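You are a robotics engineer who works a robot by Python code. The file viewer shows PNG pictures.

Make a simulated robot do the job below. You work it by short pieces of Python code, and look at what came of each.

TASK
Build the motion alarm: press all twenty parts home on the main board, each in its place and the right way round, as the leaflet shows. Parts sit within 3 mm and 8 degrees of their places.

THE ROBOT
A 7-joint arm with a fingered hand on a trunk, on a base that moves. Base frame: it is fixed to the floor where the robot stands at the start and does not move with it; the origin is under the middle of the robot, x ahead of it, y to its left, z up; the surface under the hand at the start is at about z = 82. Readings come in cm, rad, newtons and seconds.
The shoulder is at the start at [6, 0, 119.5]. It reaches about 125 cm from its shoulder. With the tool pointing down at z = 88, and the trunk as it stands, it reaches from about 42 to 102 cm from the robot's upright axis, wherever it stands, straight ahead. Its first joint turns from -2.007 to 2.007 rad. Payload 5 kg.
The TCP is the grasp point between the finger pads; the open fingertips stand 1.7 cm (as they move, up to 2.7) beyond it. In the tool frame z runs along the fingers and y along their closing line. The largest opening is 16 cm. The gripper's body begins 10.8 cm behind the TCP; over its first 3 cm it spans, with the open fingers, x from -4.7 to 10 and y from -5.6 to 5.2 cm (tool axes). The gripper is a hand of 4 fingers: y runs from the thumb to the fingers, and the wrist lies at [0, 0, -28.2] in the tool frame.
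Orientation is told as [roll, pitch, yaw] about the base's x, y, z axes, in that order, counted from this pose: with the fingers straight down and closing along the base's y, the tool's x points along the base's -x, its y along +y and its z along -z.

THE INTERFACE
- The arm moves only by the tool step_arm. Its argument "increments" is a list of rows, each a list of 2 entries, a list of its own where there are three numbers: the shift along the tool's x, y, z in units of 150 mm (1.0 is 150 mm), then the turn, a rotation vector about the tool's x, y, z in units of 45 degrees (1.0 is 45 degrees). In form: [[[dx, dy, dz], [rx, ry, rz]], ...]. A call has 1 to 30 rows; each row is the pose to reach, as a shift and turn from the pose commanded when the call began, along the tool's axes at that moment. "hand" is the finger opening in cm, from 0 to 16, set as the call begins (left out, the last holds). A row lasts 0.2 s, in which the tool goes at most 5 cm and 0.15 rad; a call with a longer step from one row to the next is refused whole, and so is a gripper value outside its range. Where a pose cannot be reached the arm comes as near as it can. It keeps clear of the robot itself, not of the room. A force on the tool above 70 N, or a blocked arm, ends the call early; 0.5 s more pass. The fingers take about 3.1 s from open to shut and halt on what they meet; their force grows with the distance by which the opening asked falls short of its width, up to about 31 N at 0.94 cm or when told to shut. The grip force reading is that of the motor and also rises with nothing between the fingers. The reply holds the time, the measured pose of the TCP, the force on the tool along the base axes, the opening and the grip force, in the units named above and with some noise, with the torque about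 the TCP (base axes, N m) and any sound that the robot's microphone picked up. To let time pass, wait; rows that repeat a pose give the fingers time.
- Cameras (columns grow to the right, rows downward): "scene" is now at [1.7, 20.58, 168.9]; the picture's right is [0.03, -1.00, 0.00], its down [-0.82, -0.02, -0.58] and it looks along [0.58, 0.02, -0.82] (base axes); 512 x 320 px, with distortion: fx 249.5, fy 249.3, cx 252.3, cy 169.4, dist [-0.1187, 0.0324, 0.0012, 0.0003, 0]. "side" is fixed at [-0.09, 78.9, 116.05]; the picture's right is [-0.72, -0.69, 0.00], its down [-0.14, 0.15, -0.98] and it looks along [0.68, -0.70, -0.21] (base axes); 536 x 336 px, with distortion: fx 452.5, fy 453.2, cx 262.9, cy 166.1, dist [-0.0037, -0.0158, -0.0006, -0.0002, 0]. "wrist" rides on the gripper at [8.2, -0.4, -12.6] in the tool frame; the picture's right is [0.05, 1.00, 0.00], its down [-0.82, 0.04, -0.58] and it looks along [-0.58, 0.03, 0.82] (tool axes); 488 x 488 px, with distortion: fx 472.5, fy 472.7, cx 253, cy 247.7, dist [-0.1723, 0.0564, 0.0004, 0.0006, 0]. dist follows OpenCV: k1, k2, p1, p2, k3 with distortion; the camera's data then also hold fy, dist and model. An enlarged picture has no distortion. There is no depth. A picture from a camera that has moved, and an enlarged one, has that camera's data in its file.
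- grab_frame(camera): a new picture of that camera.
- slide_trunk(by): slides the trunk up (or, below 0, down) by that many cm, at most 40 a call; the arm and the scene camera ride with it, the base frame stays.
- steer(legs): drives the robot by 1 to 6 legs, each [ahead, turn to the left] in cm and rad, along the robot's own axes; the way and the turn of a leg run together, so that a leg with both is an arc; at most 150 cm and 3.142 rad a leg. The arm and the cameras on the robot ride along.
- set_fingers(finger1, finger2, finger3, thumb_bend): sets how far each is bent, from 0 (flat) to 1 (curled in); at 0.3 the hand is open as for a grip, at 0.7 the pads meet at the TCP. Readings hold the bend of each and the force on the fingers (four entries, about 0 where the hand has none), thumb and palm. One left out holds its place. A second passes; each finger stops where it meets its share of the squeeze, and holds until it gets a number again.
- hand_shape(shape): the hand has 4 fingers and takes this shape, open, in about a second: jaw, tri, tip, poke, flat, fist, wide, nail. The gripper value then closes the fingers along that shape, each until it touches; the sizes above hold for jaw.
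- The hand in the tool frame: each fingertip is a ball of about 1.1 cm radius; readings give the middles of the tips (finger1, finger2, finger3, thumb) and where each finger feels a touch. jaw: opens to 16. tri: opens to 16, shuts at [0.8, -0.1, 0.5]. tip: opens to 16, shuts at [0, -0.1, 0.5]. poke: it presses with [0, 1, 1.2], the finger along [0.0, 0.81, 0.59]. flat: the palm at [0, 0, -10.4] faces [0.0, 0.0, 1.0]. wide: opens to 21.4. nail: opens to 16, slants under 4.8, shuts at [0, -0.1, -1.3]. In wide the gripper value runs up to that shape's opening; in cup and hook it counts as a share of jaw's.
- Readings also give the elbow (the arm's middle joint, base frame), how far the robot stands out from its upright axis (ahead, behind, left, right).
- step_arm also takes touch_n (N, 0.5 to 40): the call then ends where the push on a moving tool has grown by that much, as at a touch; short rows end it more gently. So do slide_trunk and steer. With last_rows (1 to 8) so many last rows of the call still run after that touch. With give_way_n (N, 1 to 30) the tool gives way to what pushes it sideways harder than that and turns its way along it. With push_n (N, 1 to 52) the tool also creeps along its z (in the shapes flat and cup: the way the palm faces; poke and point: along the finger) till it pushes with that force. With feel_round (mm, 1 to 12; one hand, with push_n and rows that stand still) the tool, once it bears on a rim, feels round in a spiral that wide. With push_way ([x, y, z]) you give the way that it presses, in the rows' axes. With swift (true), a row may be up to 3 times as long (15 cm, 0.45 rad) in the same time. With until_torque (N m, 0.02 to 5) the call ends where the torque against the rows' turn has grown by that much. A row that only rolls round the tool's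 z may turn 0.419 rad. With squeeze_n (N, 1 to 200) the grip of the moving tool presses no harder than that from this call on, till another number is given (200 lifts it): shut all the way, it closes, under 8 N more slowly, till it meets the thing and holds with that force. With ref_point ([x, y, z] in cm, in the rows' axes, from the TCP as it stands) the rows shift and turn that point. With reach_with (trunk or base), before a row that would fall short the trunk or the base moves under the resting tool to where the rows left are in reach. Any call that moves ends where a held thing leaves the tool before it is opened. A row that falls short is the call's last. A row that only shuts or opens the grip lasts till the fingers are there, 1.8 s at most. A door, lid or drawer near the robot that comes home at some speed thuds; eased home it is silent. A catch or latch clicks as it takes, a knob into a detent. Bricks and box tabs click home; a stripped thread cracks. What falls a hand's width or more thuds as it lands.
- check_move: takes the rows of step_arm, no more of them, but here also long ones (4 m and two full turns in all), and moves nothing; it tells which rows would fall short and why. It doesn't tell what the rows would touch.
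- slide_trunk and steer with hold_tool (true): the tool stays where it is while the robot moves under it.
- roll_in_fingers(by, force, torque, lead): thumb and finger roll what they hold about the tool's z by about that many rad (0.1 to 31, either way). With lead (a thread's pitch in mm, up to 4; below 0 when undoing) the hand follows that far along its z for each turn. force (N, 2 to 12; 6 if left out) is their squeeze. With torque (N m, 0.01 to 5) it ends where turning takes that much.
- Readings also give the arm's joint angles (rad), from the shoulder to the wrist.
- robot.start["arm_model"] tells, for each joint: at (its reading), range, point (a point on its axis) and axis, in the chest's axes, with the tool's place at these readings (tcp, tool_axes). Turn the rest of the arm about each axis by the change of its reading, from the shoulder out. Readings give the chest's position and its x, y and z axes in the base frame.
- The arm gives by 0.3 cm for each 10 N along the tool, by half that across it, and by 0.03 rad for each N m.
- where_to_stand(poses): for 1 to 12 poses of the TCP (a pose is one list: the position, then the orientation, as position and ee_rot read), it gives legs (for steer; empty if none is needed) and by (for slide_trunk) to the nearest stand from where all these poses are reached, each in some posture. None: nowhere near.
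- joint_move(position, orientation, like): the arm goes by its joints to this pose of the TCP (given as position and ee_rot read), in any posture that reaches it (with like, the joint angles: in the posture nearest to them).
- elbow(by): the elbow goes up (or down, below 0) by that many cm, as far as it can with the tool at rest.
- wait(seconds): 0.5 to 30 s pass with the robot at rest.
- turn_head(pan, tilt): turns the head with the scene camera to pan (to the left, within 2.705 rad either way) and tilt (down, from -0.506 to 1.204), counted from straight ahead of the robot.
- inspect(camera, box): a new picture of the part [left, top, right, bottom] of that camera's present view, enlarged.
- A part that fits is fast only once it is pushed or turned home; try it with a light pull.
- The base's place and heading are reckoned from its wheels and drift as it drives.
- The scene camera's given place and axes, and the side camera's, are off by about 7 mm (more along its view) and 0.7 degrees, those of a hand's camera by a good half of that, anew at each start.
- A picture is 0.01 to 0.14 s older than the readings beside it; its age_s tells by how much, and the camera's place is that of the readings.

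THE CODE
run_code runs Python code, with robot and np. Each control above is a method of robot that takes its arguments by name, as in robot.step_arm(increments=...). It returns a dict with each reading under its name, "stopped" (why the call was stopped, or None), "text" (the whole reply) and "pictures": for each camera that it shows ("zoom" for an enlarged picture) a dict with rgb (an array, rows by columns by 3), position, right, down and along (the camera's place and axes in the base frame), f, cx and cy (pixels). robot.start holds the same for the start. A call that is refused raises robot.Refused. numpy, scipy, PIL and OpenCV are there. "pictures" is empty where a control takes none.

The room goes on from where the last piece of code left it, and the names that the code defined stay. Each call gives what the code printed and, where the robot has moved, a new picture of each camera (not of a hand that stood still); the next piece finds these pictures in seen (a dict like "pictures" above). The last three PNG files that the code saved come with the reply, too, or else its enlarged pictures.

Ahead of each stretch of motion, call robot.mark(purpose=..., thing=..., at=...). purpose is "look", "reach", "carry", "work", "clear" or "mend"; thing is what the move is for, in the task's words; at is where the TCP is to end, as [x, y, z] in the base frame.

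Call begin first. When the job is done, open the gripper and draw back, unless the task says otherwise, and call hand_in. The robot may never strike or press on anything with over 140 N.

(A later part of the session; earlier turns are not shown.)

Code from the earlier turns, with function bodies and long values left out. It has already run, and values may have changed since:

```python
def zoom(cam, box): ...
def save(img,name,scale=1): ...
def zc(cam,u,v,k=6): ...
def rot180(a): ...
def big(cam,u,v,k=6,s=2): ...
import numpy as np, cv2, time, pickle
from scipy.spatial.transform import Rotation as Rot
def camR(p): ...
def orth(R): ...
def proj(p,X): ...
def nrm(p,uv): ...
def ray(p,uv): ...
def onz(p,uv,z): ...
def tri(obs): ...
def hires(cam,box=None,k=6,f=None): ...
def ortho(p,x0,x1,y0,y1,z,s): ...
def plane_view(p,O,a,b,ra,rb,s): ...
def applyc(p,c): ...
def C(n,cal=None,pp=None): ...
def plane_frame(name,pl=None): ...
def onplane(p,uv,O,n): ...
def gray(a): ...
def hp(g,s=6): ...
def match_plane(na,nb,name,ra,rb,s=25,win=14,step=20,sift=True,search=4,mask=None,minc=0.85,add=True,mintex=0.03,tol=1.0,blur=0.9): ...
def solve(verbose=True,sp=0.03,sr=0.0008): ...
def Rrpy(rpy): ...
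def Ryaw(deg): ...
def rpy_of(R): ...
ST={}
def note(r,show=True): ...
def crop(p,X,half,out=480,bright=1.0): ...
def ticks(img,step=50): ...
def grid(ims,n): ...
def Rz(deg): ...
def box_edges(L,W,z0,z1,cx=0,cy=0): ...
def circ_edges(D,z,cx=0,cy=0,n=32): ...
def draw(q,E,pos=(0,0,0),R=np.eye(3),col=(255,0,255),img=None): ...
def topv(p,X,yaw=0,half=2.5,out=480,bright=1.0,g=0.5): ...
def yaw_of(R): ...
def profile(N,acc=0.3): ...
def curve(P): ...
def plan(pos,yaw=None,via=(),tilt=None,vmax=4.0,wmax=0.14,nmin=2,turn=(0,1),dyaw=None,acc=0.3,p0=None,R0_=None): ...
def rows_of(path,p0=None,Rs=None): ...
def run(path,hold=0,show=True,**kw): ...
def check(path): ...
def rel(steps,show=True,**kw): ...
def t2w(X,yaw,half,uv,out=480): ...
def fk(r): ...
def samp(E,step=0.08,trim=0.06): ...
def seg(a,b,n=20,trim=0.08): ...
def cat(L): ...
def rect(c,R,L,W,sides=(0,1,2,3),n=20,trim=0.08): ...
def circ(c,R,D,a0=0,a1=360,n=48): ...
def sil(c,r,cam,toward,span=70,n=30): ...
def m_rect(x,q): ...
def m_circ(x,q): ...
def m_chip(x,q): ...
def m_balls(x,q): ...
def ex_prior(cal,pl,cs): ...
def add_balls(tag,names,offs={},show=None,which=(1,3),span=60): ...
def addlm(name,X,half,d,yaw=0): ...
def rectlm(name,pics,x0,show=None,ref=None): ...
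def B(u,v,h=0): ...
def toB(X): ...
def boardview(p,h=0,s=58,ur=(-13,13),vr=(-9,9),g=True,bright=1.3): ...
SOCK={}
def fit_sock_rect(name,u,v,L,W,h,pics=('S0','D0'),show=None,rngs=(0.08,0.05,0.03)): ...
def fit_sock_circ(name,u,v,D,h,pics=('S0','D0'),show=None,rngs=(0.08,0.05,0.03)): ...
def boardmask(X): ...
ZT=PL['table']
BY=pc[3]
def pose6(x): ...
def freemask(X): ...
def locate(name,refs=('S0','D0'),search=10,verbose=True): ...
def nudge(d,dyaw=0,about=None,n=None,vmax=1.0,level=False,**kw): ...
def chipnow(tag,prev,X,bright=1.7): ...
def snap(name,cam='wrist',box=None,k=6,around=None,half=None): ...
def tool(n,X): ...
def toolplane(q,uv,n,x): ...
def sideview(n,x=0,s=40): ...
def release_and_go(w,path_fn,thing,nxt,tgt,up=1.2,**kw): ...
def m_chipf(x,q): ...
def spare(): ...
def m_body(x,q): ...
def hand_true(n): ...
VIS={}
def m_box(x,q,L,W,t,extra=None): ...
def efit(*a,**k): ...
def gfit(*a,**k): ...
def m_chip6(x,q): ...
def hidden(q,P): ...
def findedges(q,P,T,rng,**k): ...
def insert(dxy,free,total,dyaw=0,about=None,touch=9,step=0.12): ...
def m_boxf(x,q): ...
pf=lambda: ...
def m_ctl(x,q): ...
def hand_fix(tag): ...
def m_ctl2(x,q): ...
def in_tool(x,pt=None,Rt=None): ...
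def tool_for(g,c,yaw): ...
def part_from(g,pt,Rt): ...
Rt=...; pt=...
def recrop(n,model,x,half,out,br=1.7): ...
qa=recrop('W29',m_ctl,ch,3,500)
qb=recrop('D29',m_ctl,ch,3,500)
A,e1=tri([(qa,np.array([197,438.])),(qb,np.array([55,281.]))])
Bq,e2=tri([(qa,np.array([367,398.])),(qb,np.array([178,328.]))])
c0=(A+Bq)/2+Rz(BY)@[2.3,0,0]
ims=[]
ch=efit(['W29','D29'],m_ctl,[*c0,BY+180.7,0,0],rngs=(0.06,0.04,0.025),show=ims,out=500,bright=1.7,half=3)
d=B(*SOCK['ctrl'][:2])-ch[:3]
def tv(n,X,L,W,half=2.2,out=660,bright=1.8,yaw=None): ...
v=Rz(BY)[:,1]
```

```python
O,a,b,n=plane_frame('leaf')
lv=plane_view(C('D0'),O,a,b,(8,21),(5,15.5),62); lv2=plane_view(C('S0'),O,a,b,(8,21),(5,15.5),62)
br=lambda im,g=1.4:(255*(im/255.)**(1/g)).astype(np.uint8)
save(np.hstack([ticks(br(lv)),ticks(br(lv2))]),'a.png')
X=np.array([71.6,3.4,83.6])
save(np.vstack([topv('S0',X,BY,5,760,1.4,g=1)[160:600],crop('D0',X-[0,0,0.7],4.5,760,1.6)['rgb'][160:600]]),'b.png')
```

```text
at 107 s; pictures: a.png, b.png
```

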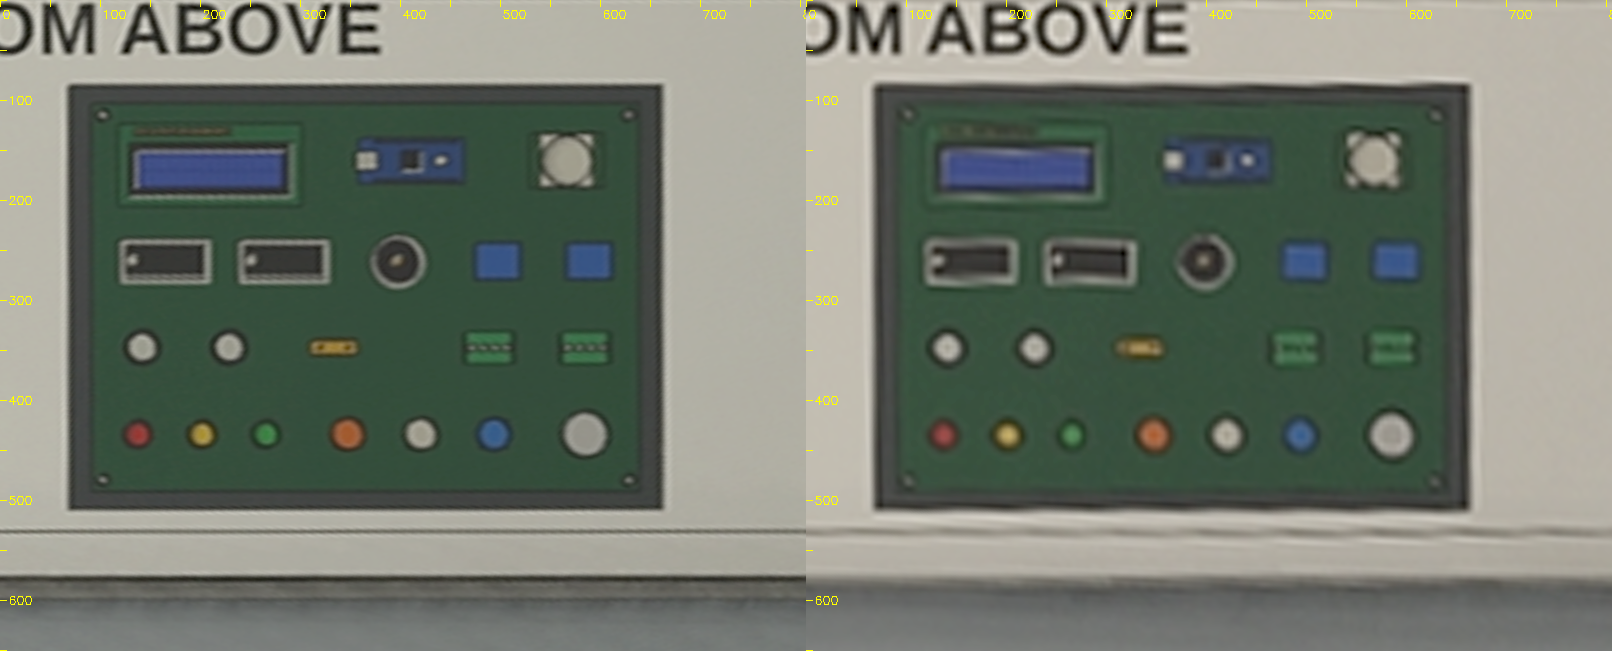

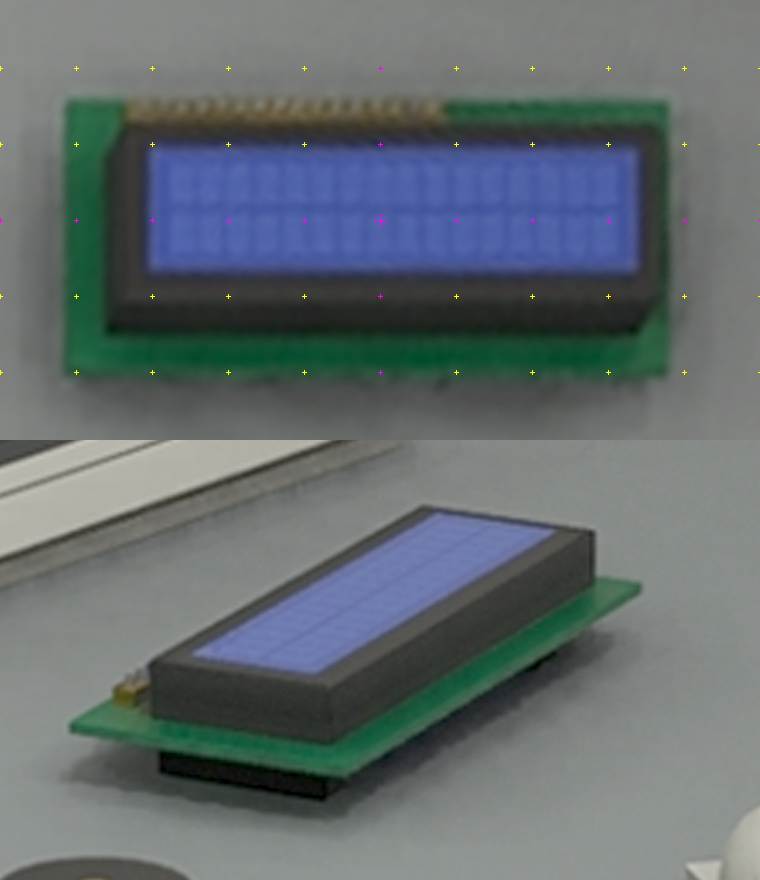

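```python
def m_disp(x,q):
    c,R=pose6(x); d=(q['position']-c)@R
    return m_box(x,q,x[6],x[7],x[8],lambda c,R:[rect(c+R@[0,0,0.0],R,x[9],x[10])])
ims=[]
db=gfit(['S0','D0'],m_disp,[*(np.array([71.6,3.4,83.6])+Rz(BY)@[0.17,0.13,0]),BY,0,0,7.1,2.3,0.7,6.45,1.65],rad=0.18,axes=(0,1,2),yaws=(-1,0,1),free=[0,1,2,3,6,7,8,9,10],rngs=(0.1,0.06,0.04),show=ims,out=480,half=4.6)
dp=gfit(['S0','D0'],m_boxf,[*(db[:3]+Rz(db[3])@[0,0.25,-0.7]),db[3],0,0,8.0,3.6,0.16],rad=0.18,free=[0,1,2,3,6,7],rngs=(0.1,0.06,0.04),show=ims,out=480,half=4.6)
print((dp[:3]-db[:3])@Rz(db[3]))
save(grid(ims,4),'a.png',0.8)
p0=ST['p'].copy()
robot.mark(purpose='clear',thing='controller',at=[p0[0]+1.5,p0[1]-4,90.5])
r=run(plan([p0[0]+1.5,p0[1]-4,90.5],-62,via=[[p0[0],p0[1],89]],turn=(0.3,1),vmax=2.5))
tgt=np.array([db[0],db[1],88.0])
robot.mark(purpose='reach',thing='display',at=tgt.tolist())
r=note(robot.hand_shape(shape='tip')); print(r['fingertips'])
r=run(plan(tgt,db[3]+90,via=[[tgt[0]-2,tgt[1]+2,93]],turn=(0,0.85),vmax=4.5),hold=1,hand=8.3); print(r['fingertips'],r['bend'])
```

```text
fit [ 71.731   3.287  83.683 -73.333   0.      0.      7.113   2.359   0.715   6.447   1.653] inliers [0.9, 0.92]
fit [ 71.9     3.368  82.948 -73.135   0.      0.      7.97    3.532   0.16 ] inliers [0.88, 0.88]
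[-0.02984476  0.18528974 -0.73554601]
t 108.6 p [59.44, 39.53, 90.38] rpy [ -0.11   0.11 -62.28] F [-0.3, -0.4, -0.4] T [-0.01, 0.05, -0.01] w 2.6 g 0.1 ff [0.1, 0.1, 0.1, 0.0, 0.0, 0.0] tips [-0.08, 2.31, -1.22] [0.06, -2.6, -1.39] stop None {"joints allow a turn about the tool's z of": [3.665, -4.014]}
t 109.5 p [59.42, 39.54, 90.38] rpy [ -0.23   0.06 -62.34] F [0.2, -0.3, 0.3] T [-0.01, 0.0, 0.0] w 15.99 g 0.1 ff [0.0, 0.0, 0.0, 0.0, 0.1, 0.1] tips [-0.05, 8.9, 0.62] [-0.04, -8.83, 0.58] stop None {}
[[3.02, 12.5, -1.48], [-0.05, 8.9, 0.62], [-3.06, 12.45, -1.48], [-0.04, -8.83, 0.58]]
t 113.4 p [71.91, 3.36, 88.01] rpy [ 0.11 -0.23 16.79] F [-0.3, 0.3, 0.6] T [-0.03, 0.01, 0.01] w 8.29 g 0.1 ff [0.0, 0.0, 0.0, 0.0, 0.0, 0.0] tips [-0.04, 5.2, 0.59] [-0.04, -5.37, 0.5] stop None {"joints allow a turn about the tool's z of": [5.76, -2.094]}
[[3.02, 12.5, -1.48], [-0.04, 5.2, 0.59], [-3.06, 12.45, -1.48], [-0.04, -5.37, 0.5]] [0.01, 0.49, 0.01, 0.49]
at 113 s; pictures: scene, wrist, side, a.png
```

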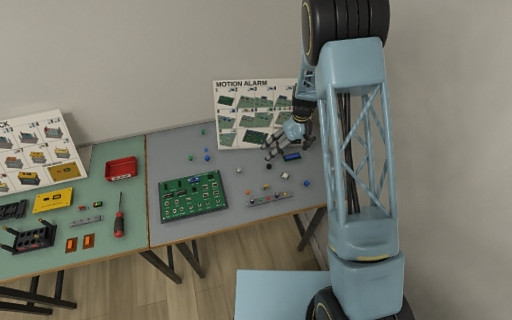

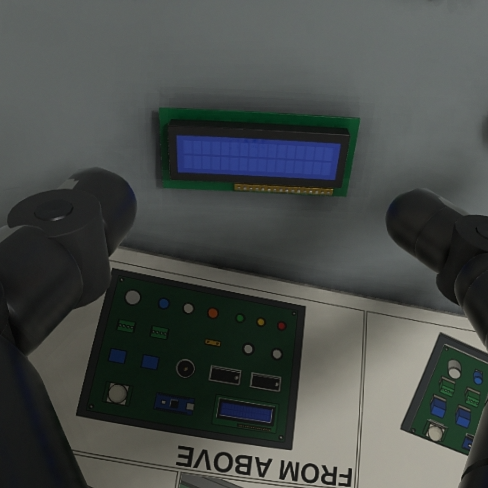

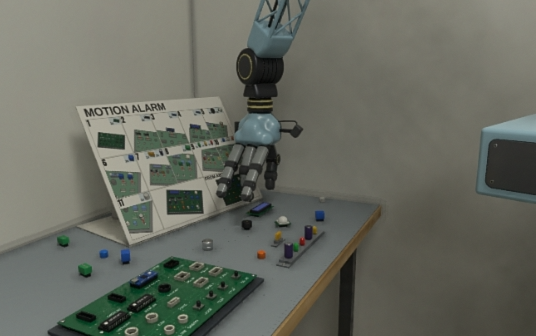

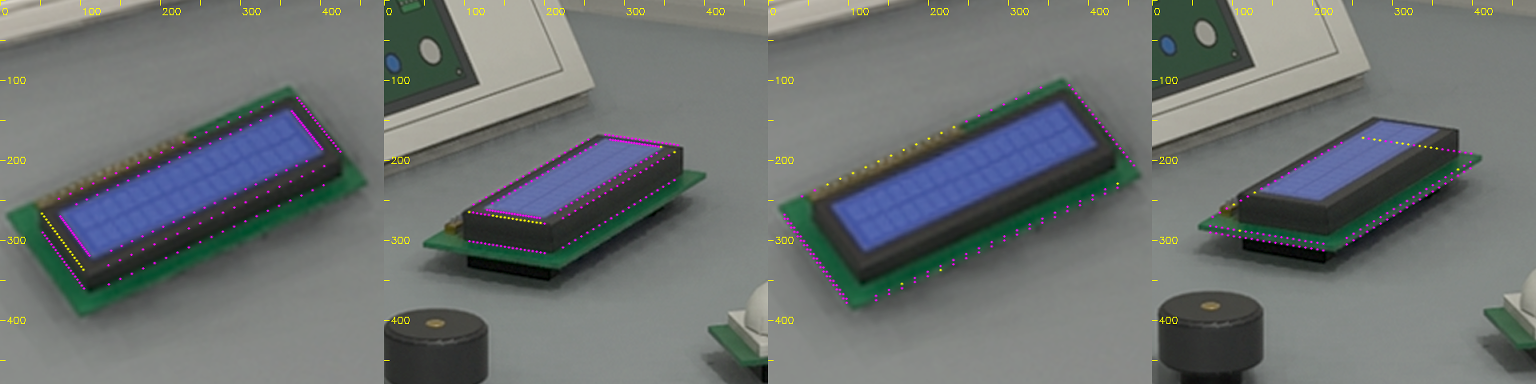

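```python
W32=snap('W32',box=[60,80,420,480]); D32=snap('D32','side',around=db[:3]+[0,0,2],half=8)
O,a,b,n=plane_frame('leaf')
save(ticks(br(plane_view(C('W32'),O,a,b,(9,19),(6.2,13.4),110),1.7)),'a.png')
ims=[]
def m_d(x,q,pr=None):
    """x = middle of the PCB top; frame, screen and PCB"""
    L,W,H,oy,sl,sw,PLn,PW=DP if pr is None else pr
    return m_box(x,q,PLn,PW,0.16,lambda c,R:[rect(c+R@[0,oy,H],R,L,W),rect(c+R@[0,oy,H+0.01],R,sl,sw)])
DP=[7.11,2.38,0.72,-0.2,6.45,1.65,8.0,3.6]
dw=gfit(['W32'],m_d,[*dp[:2],82.92,dp[3],0,0],rad=0.36,yaws=(-1,0,1),free=[0,1,3])
x=efit(['W32','D0','D32'],lambda x,q:m_d(x,q,x[6:]),[*dw,*DP],free=[0,1,2,3,*range(6,14)],rngs=(0.12,0.08,0.05,0.03),show=ims,out=500,half=4.6)
print((x[:3]-ST['p'])@ST['R']); save(grid(ims,3),'b.png')
```

```text
fit [ 72.145   3.138  82.92  -73.296   0.      0.   ] inliers [0.63]
fit [ 72.098   3.163  82.852 -73.288   0.      0.      7.075   2.321   0.74   -0.169   6.393   1.603   7.964   3.508] inliers [0.88, 0.89, 0.86]
[-0.10214132 -0.2536051   5.15758724]
at 113 s; pictures: a.png, b.png
```

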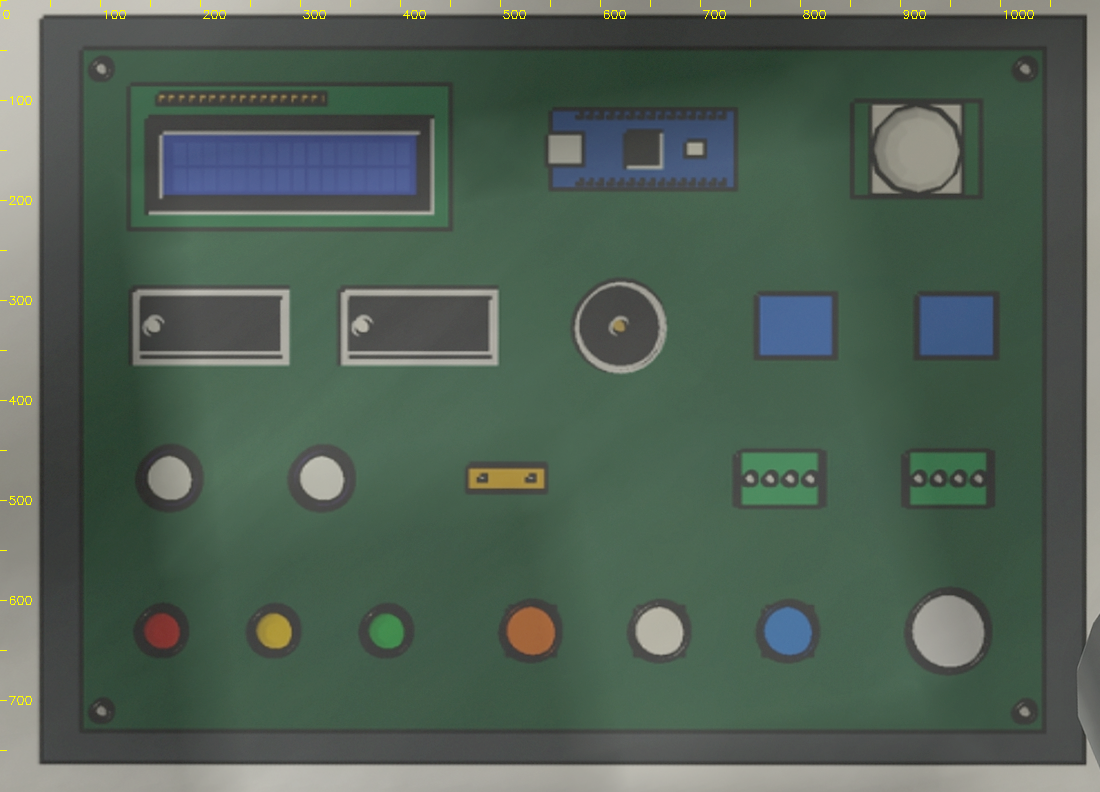

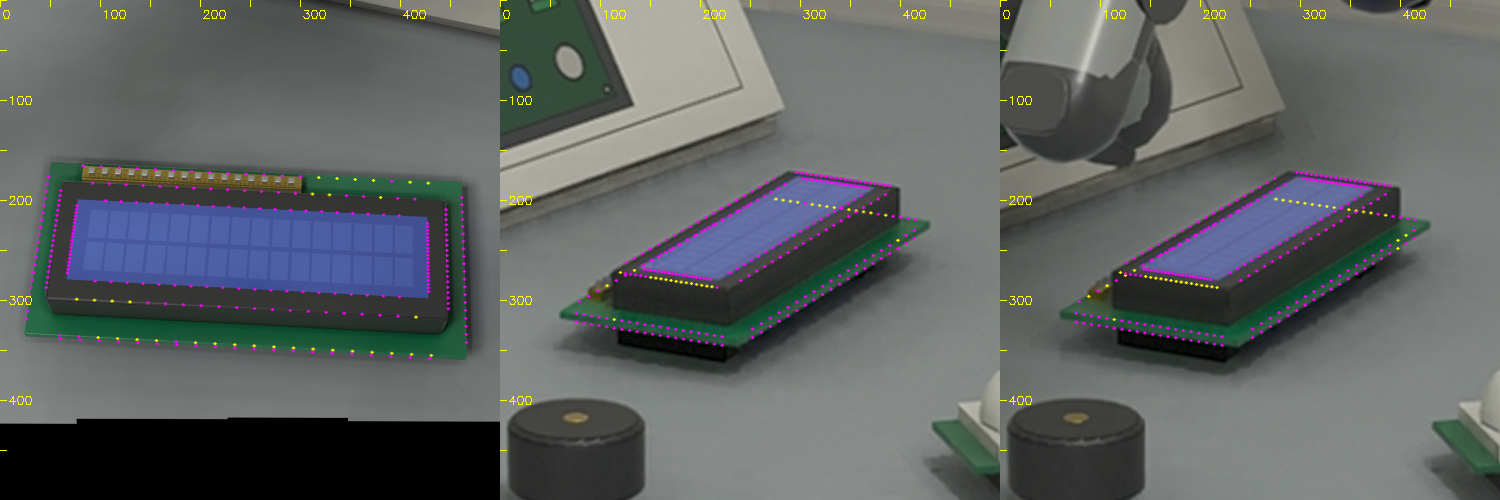

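```python
DP=[7.1,2.36,0.74,-0.2,6.4,1.6,8.0,3.6]
dw=efit(['W32'],m_d,[*(x[:3]+Rz(x[3])@[0,0.03,0.0]),x[3],0,0],free=[0,1,3],rngs=(0.05,0.03))
T=dw[:3]+Rz(dw[3])@[0,-0.15,0]+ST['R'][:,1]*0.03; T[2]=84.47
robot.mark(purpose='reach',thing='display',at=T.tolist())
r=nudge(T-ST['p'],dw[3]+90-yaw_of(ST['R']),vmax=1.3)
r=rel([[0,0,0]],hand=6.3,squeeze_n=14); print(r['bend'],r['fingertips'])
pg=ST['p'].copy(); G=in_tool(dw)
robot.mark(purpose='carry',thing='display',at=B(-6.415,6.42,3.5).tolist())
if r['finger forces'][1]>3:
    r=rel([[0,0,0.3],[0,0,0.9],[0,0,1.6],[0,0,2.0]]); print(r['bend'])
W33=snap('W33',box=[90,100,420,330]); D33=snap('D33','side',around=dw[:3]+[0,0,2],half=6)
ims=[]
dg=gfit(['W33','D33'],m_d,part_from(G,ST['p'],ST['R']),rad=0.3,axes=(0,1,2),yaws=(-1,0,1),show=ims,out=560,half=5); print((dg[:3]-ST['p'])@ST['R'],G[0])
save(grid(ims,2),'a.png')
```

```text
fit [ 72.127   3.177  82.852 -73.358   0.      0.   ] inliers [0.67]
t 114.7 p [72.01, 3.12, 84.66] rpy [ 0.11 -0.23 16.9 ] F [0.2, 0.8, -0.5] T [0.0, -0.02, 0.0] w 8.29 g 0.0 ff [0.0, 0.1, 0.0, 0.0, 0.0, 0.0] tips [-0.04, 5.2, 0.59] [-0.04, -5.37, 0.5] stop None {"joints allow a turn about the tool's z of": [5.76, -2.094]}
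t 116.2 p [71.94, 3.21, 84.61] rpy [ 0.11 -0.23 16.79] F [0.4, -0.8, 1.5] T [-0.02, 0.02, -0.01] w 6.36 g 4.6 ff [0.0, 6.2, 0.0, 0.0, 6.1, 0.0] tips [0.09, 4.24, 0.57] [0.06, -4.47, 0.41] stop None {'mean force': [-0.13, -0.11, 0.28], 'touch': [None, [-0.03, 3.5, 1.1], None, [-0.08, -3.58, 1.06]], "joints allow a turn about the tool's z of": [5.76, -2.094]}
[0.13, 0.54, 0.13, 0.54] [[2.94, 11.18, -0.5], [0.09, 4.24, 0.57], [-2.98, 11.18, -0.47], [0.06, -4.47, 0.41]]
t 117.4 p [71.92, 3.37, 85.76] rpy [ 0.11 -0.23 16.79] F [0.0, -0.1, 0.8] T [-0.02, -0.02, 0.0] w 6.24 g 0.0 ff [0.0, 0.1, 0.1, 0.0, 0.1, 0.1] tips [0.09, 4.24, 0.57] [-0.04, -4.38, 0.36] stop stopped in row 4: the held thing left the tool; the commanded pose is now the measured one {"joints allow a turn about the tool's z of": [5.76, -2.094], 'stopped in row 4': 'the held thing left the tool; the commanded pose is now the measured one'}
[0.02, 0.54, 0.01, 0.54]
fit [ 71.987   3.001  84.162 -73.548  -0.171  -0.682] inliers [0.36, 0.26]
[ 0.04877903 -0.37562353  1.59710746] [-0.16202901 -0.08935517  1.75812129]
at 117 s; pictures: scene, wrist, side, a.png
```

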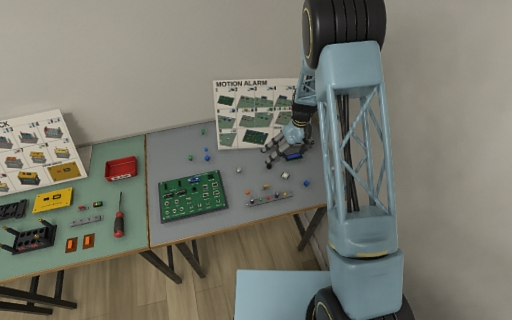

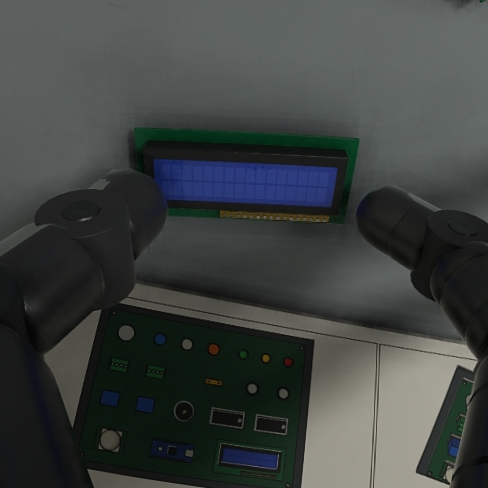

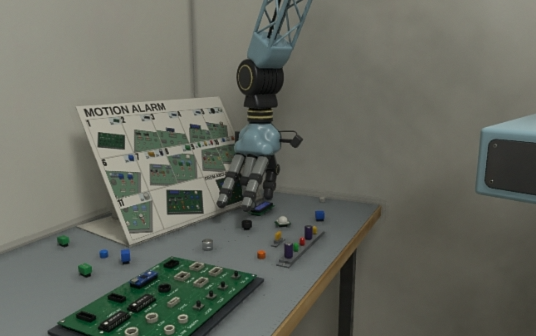

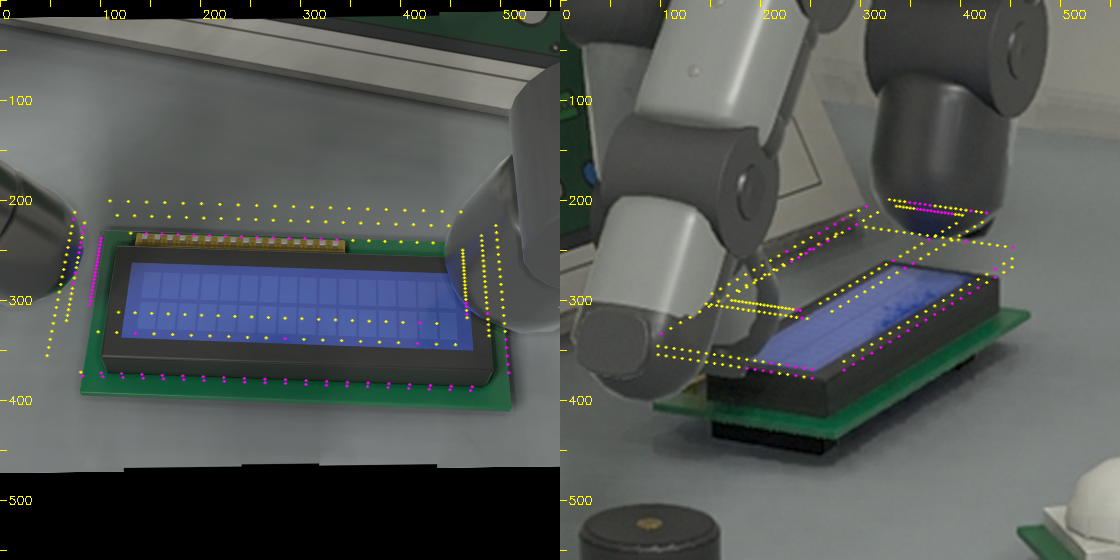

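```python
dw=gfit(['W33'],m_d,dw,rad=0.42,yaws=(-1.5,0,1.5),free=[0,1,3])
def goto(T,yaw,tilt=(0,0),tol=0.09,hand=None,via=(),vmax=1.3,**kw):
    """go to T; one short follow-up row if the arm stopped short"""
    if hand is not None: kw['hand']=hand
    r=run(plan(T,yaw,tilt=tilt,via=via,vmax=vmax,nmin=3),hold=1,**kw)
    e=np.asarray(T)-ST['p']
    if not r['stopped'] and (abs(e[2])>tol or np.linalg.norm(e[:2])>2*tol): r=rel([e])
    return r
T=dw[:3]+Rz(dw[3])@[0,-0.15,0]+ST['R'][:,1]*0.05; T[2]=84.27
robot.mark(purpose='mend',thing='display',at=T.tolist())
r=rel([[0,0,0]],hand=8.2,squeeze_n=200)
r=goto(T,dw[3]+90,tilt=(-1,0))
r=rel([[0,0,0]],hand=5.0,squeeze_n=13); print(r['bend'],r['fingertips'])
G=in_tool(dw)
robot.mark(purpose='carry',thing='display',at=B(-6.415,6.42,3.5).tolist())
if r['finger forces'][1]>3:
    r=rel([[0,0,0.3],[0,0,0.9],[0,0,1.6],[0,0,2.0]]); print(r['bend'])
W34=snap('W34',box=[90,100,420,330]); D34=snap('D34','side',around=dw[:3]+[0,0,2],half=6)
ims=[]
dg=gfit(['W34','D34'],m_d,part_from(G,ST['p'],ST['R']),rad=0.3,axes=(0,1,2),yaws=(-1,0,1),show=ims,out=560,half=5); print((dg[:3]-ST['p'])@ST['R'],G[0])
save(grid(ims,2),'a.png')
```

```text
fit [ 72.239   2.725  82.852 -73.254   0.      0.   ] inliers [0.79]
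t 118.4 p [71.92, 3.37, 85.78] rpy [ 0.11 -0.23 16.79] F [0.0, -0.2, 0.1] T [0.01, 0.0, 0.04] w 8.1 g 0.1 ff [0.0, 0.0, 0.0, 0.0, 0.0, 0.0] tips [-0.09, 5.18, 0.6] [0.01, -5.29, 0.42] stop None {'mean force': [0.03, 0.22, -0.13], "joints allow a turn about the tool's z of": [5.76, -2.094]}
t 119.4 p [72.19, 2.59, 84.28] rpy [ 0.97  0.23 16.84] F [-0.1, -0.4, -0.2] T [-0.01, -0.04, -0.01] w 8.11 g 0.1 ff [0.1, 0.0, 0.0, 0.1, 0.0, 0.0] tips [-0.09, 5.18, 0.6] [0.01, -5.29, 0.42] stop None {"joints allow a turn about the tool's z of": [5.76, -2.094]}
t 120.7 p [72.17, 2.62, 84.33] rpy [ 0.92  0.23 16.84] F [0.6, 0.3, 0.4] T [0.03, 0.03, -0.01] w 6.42 g 12.8 ff [0.0, 11.1, 0.0, 0.1, 11.1, 0.0] tips [0.01, 4.29, 0.59] [0.03, -4.51, 0.45] stop None {'mean force': [0.25, -0.1, 0.47], 'touch': [None, [0.03, 3.56, 0.89], None, [-0.01, -3.51, 0.83]], "joints allow a turn about the tool's z of": [5.76, -2.094]}
[0.14, 0.54, 0.12, 0.54] [[3.0, 11.0, -0.24], [0.01, 4.29, 0.59], [-3.02, 11.33, -0.48], [0.03, -4.51, 0.45]]
t 122.0 p [72.01, 2.58, 86.33] rpy [ 0.97  0.23 16.84] F [-0.4, -0.5, -0.2] T [0.04, -0.02, -0.03] w 6.39 g 13.0 ff [0.0, 10.6, 0.0, 0.0, 10.6, 0.0] tips [0.01, 4.29, 0.59] [0.03, -4.51, 0.45] stop None {'touch': [None, [-0.06, 3.54, 0.97], None, [-0.01, -3.48, 0.78]], "joints allow a turn about the tool's z of": [5.76, -2.094]}
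[0.24, 0.54, 0.27, 0.54]
fit [ 72.146   2.584  84.821 -73.393  -0.552  -0.156] inliers [0.64, 0.33]
[-0.13706806 -0.06072226  1.50798613] [-0.10206543  0.05659458  1.47833256]
at 122 s; pictures: scene, wrist, side, a.png
```

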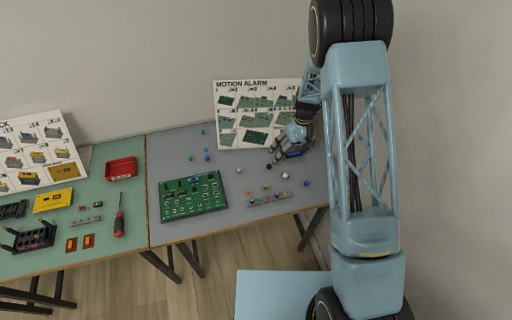

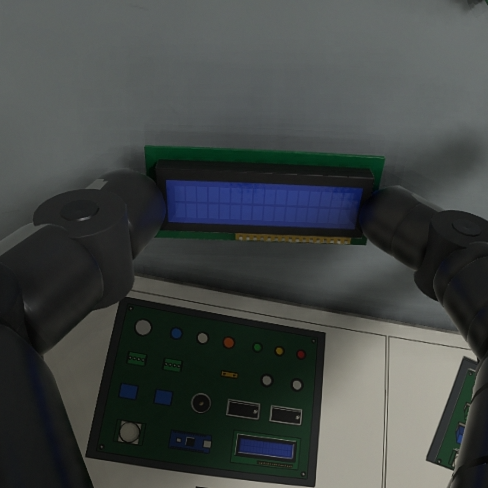

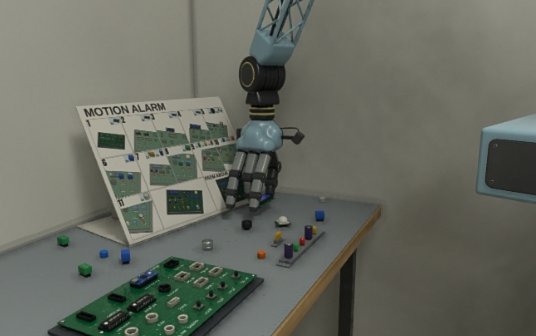

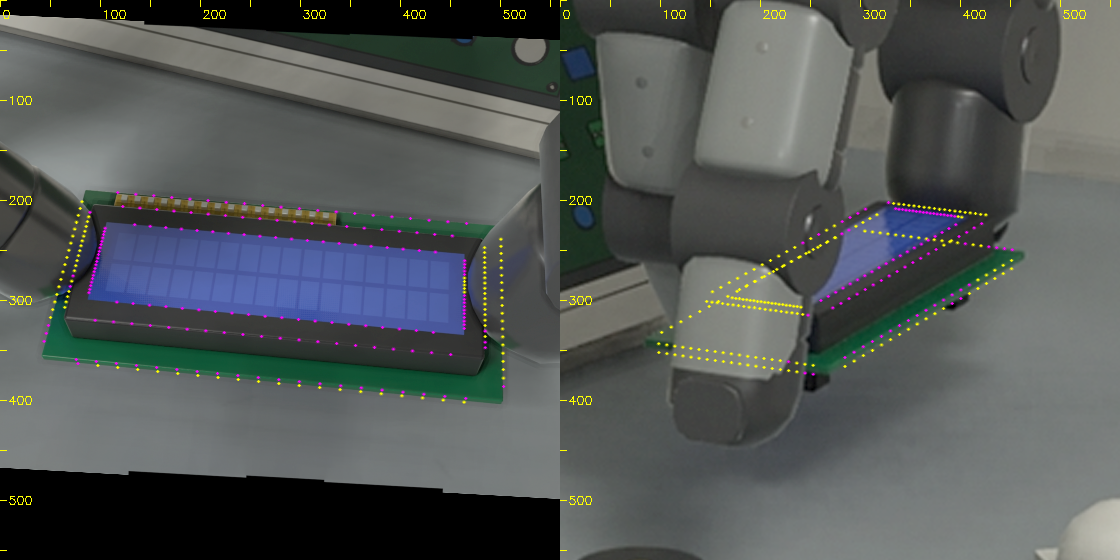

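```python
G=in_tool(dg); G=(G[0],ST['R'].T@Rz(dg[3]))
DISP=np.array([(SOCK['dispL'][0]+SOCK['dispR'][0])/2,6.423])
tgt,yw,tl=tool_for(G,B(*DISP,0.57+0.8+0.75),BY); print(tgt,yw,tl)
p0=ST['p'].copy()
path=plan(tgt,yw,via=[[p0[0]-0.7,p0[1]+2,89],[tgt[0]+0.5,tgt[1]-1.5,89.8]],tilt=tl,vmax=4.2); print(len(path))
robot.mark(purpose='carry',thing='display',at=tgt.tolist())
r=run(path,hold=1)
if not r['stopped']:
    W35=snap('W35',box=[0,0,488,330]); D35=snap('D35','side',around=ST['p']-[0,0,2],half=7); locate('W35')
    ims=[]; pt,Rt=hand_true('W35')
    ch=gfit(['W35','D35'],m_d,part_from(G,pt,Rt),axes=(0,1,2),rad=0.24,yaws=(-1,0,1),show=ims,out=700,bright=1.6,half=5)
    print('in board',toB(ch[:3]),(ch[3]-BY),'in tool',(ch[:3]-pt)@Rt,'tcp err',pt-ST['p'])
    save(grid(ims,2),'a.png')
```

```text
[54.82068729 52.61441697 87.31590109] 17.090070789546576 [-0.97402695  0.2291776 ]
19
t 126.4 p [54.92, 52.77, 87.26] rpy [ 0.92  0.23 16.84] F [-0.4, -0.5, 0.5] T [-0.01, 0.01, -0.02] w 6.36 g 13.0 ff [0.1, 9.9, 0.0, 0.1, 10.3, 0.0] tips [0.01, 4.29, 0.59] [0.04, -4.38, 0.38] stop None {'touch': [None, [-0.01, 3.6, 0.99], None, [-0.03, -3.52, 0.84]], "joints allow a turn about the tool's z of": [4.887, -2.618]}
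located W35 296 rms 0.0066 span [14.6  7.7] [ 0.0086  0.0884  0.0201 -0.0005  0.0013  0.0004]
fit [ 55.162  52.849  85.727 -73.442   0.013  -0.333] inliers [0.6, 0.42]
in board [-6.57767232  6.68675589  2.04003042] -0.29360262311384133 in tool [-0.17147294 -0.0550332   1.57223442] tcp err [0.07539985 0.05748674 0.04013946]
at 126 s; pictures: scene, wrist, side, a.png
```

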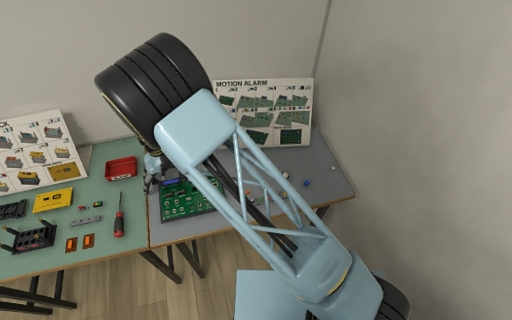

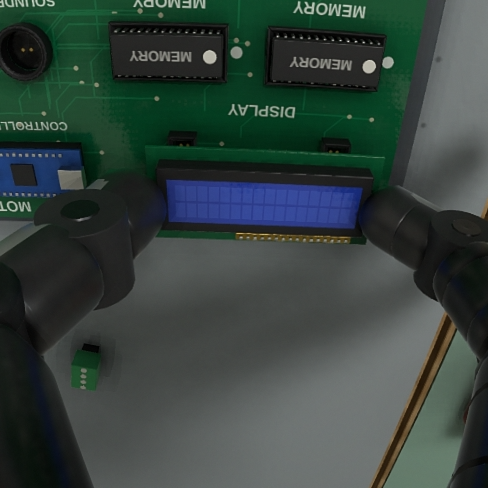

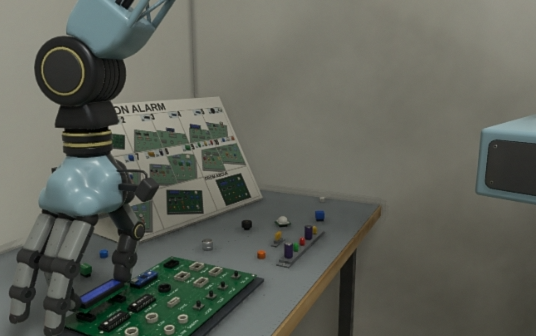

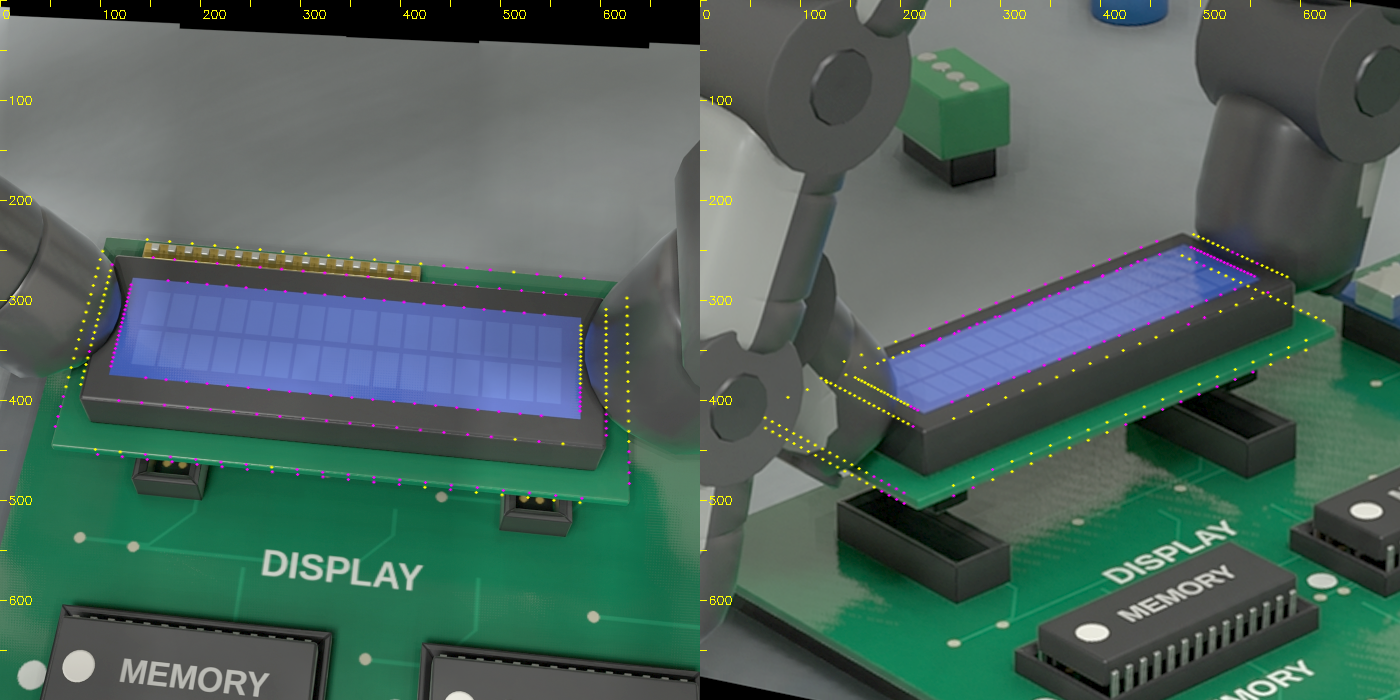

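```python
d=B(*DISP)-ch[:3]
robot.mark(purpose='work',thing='display',at=(ST['p']+[d[0],d[1],-1.3]).tolist())
r=insert(d,0.5,1.85,dyaw=BY-ch[3],about=ch[:3],touch=14)
W36=snap('W36',box=[0,0,488,330]); D36=snap('D36','side',around=B(*DISP,0.8),half=6); locate('W36')
ims=[]
c=gfit(['W36','D36'],m_d,[*B(*DISP,0.8),BY,0,0],axes=(0,1,2),rad=0.24,show=ims,out=640,bright=1.6,half=5)
print('in board',toB(c[:3]),(c[3]-BY)); save(grid(ims,2)[150:560],'a.png')
```

```text
t 129.6 p [54.78, 52.58, 86.01] rpy [ 0.97  0.   17.36] F [1.7, -0.9, 12.9] T [-0.09, -0.05, -0.01] w 6.39 g 12.5 ff [0.0, 14.3, 0.0, 0.1, 16.2, 0.1] tips [0.01, 4.29, 0.59] [0.04, -4.53, 0.32] stop None {'touch': [None, [-0.04, 3.69, 0.75], None, [0.01, -3.5, 0.66]], "joints allow a turn about the tool's z of": [4.887, -2.618], 'heard': 'snap'}
located W36 323 rms 0.0061 span [13.8  4.9] [-0.0018 -0.0126  0.0213  0.001   0.0006  0.0012]
fit [ 54.943  52.618  84.537 -73.127  -0.179  -0.202] inliers [0.71, 0.49]
in board [-6.42030007  6.41022766  0.85070108] 0.021006701783704784
at 130 s; pictures: scene, wrist, side, a.png
```

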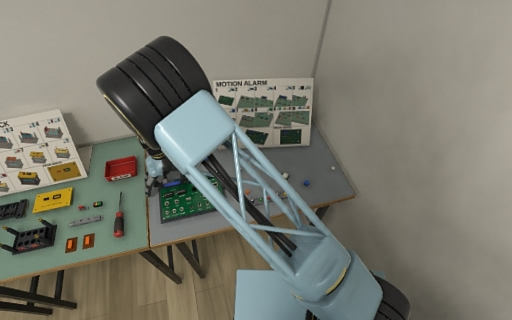

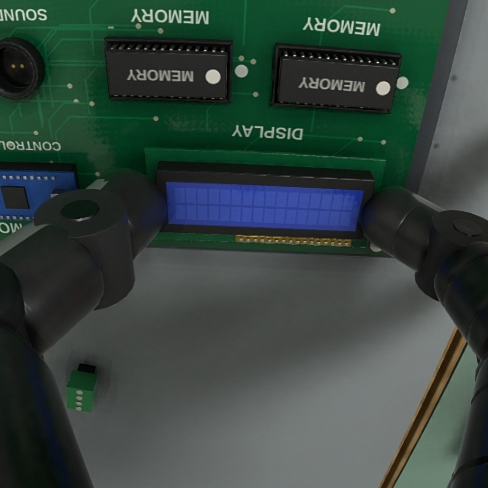

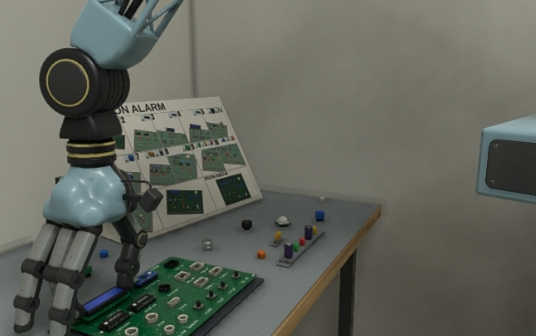

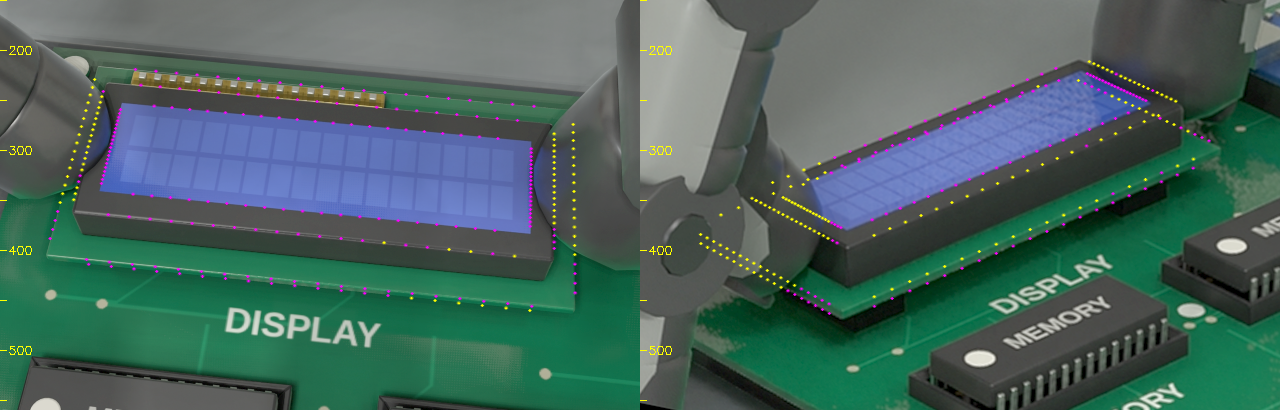

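```python
def m_cyl(x,q):
    """x: top centre (3), top diameter, body diameter, body length, tilt x, tilt y"""
    c=np.array(x[:3]); R=Rot.from_euler('xy',x[6:8],degrees=True).as_matrix() if len(x)>6 else np.eye(3); ax=R[:,2]
    d=q['position']-c; h=d-ax*(d@ax); L=np.linalg.norm(h); h/=L; s=np.cross(ax,h); Rq=np.stack([h,s,ax],1); r=x[4]/2
    k=min(0.9,r/L); o=[circ(c,Rq,x[3],0,360,48),circ(c-ax*x[5],Rq,x[4],-75,75,24)]
    for sg in (1,-1):
        e=r*(h*k+sg*s*np.sqrt(1-k*k)); o.append(seg(c+e-ax*0.1,c+e-ax*x[5],12))
    return cat(o)
guess={'snd':((66.3,13.5),1.55,2.3,0.95),'knob':((63.7,26.55),1.6,2.0,1.6),'orange':((53.3,22.35),1.1,1.5,1.1),'white':((66.3,-14.3),1.1,1.5,1.1),'blue':((74.2,41.9),1.1,1.5,1.1),
       'cap1':((48.9,20.35),3.2,1.4,2.5),'cap2':((51.7,10.7),3.2,1.4,2.5)}
PART={}; ims=[]
for k,(xy,h,D,Ln) in guess.items():
    x=gfit(['S0','D0'],m_cyl,[*xy,ZT+h,D-0.15,D,Ln],rad=0.48,step=0.08,axes=(0,1,2),rngs=(0.15,0.1,0.06,0.04),show=ims,out=250,half=2.0,quiet=True)
    PART[k]=x; print(k,x[:2].round(2),'h',(x[2]-ZT).round(2),x[3:].round(2))
ims=ims[0::2]+ims[1::2]
save(grid(ims,7),'a.png',0.9)
ims=[]
for k,(xy,h,yw,L,W,t) in {'relA':((57.92,-1.63),2.15,45,1.9,1.55,1.55),'relB':((69.0,40.7),2.15,-33,1.9,1.55,1.55),'fuse':((55.9,14.9),1.95,-75,2.0,0.6,1.1),'pir':((61.7,6.8),0.8,-122,3.2,2.4,0.16),'tA':((69.85,47.93),1.77,5,2.0,1.38,1.17),'tB':((85.7,44.7),1.77,6.3,2.0,1.38,1.17)}.items():
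    x=gfit(['S0','D0'],m_boxf,[*xy,ZT+h,yw,0,0,L,W,t],rad=0.4,step=0.08,axes=(0,1,2),yaws=(-6,-3,0,3,6),free=[0,1,2,3,6,7,8],rngs=(0.12,0.08,0.05,0.04),show=ims,out=280,half=2.2,quiet=True)
    PART[k]=x; print(k,x[:2].round(2),'h',(x[2]-ZT).round(2),x[3].round(1),x[6:].round(2))
save(grid(ims[0::2]+ims[1::2],6),'b.png',0.9)
```

```text
snd [66.08 13.61] h 1.73 [2.25 2.24 1.06]
knob [63.86 26.42] h 1.6 [2.07 2.1  1.6 ]
orange [53.49 22.38] h 1.0 [1.47 1.43 1.01]
white [ 66.46 -14.37] h 0.99 [1.49 1.29 1.08]
blue [75.08 41.88] h 0.99 [1.47 1.45 1.  ]
cap1 [48.71 20.36] h 3.41 [1.2  1.52 2.56]
cap2 [51.6  10.79] h 3.4 [1.2  1.52 2.54]
relA [57.96 -1.68] h 2.09 46.2 [1.86 1.55 1.46]
relB [69.66 40.53] h 2.11 -27.9 [1.94 1.52 1.45]
fuse [55.86 15.01] h 2.15 -73.1 [1.97 0.58 1.14]
pir [61.85  6.76] h 0.84 -121.2 [3.16 2.49 0.17]
tA [69.88 47.92] h 1.75 4.7 [2.01 1.37 1.12]
tB [85.78 44.72] h 1.76 6.1 [1.99 1.36 1.12]
at 130 s; pictures: a.png, b.png
```

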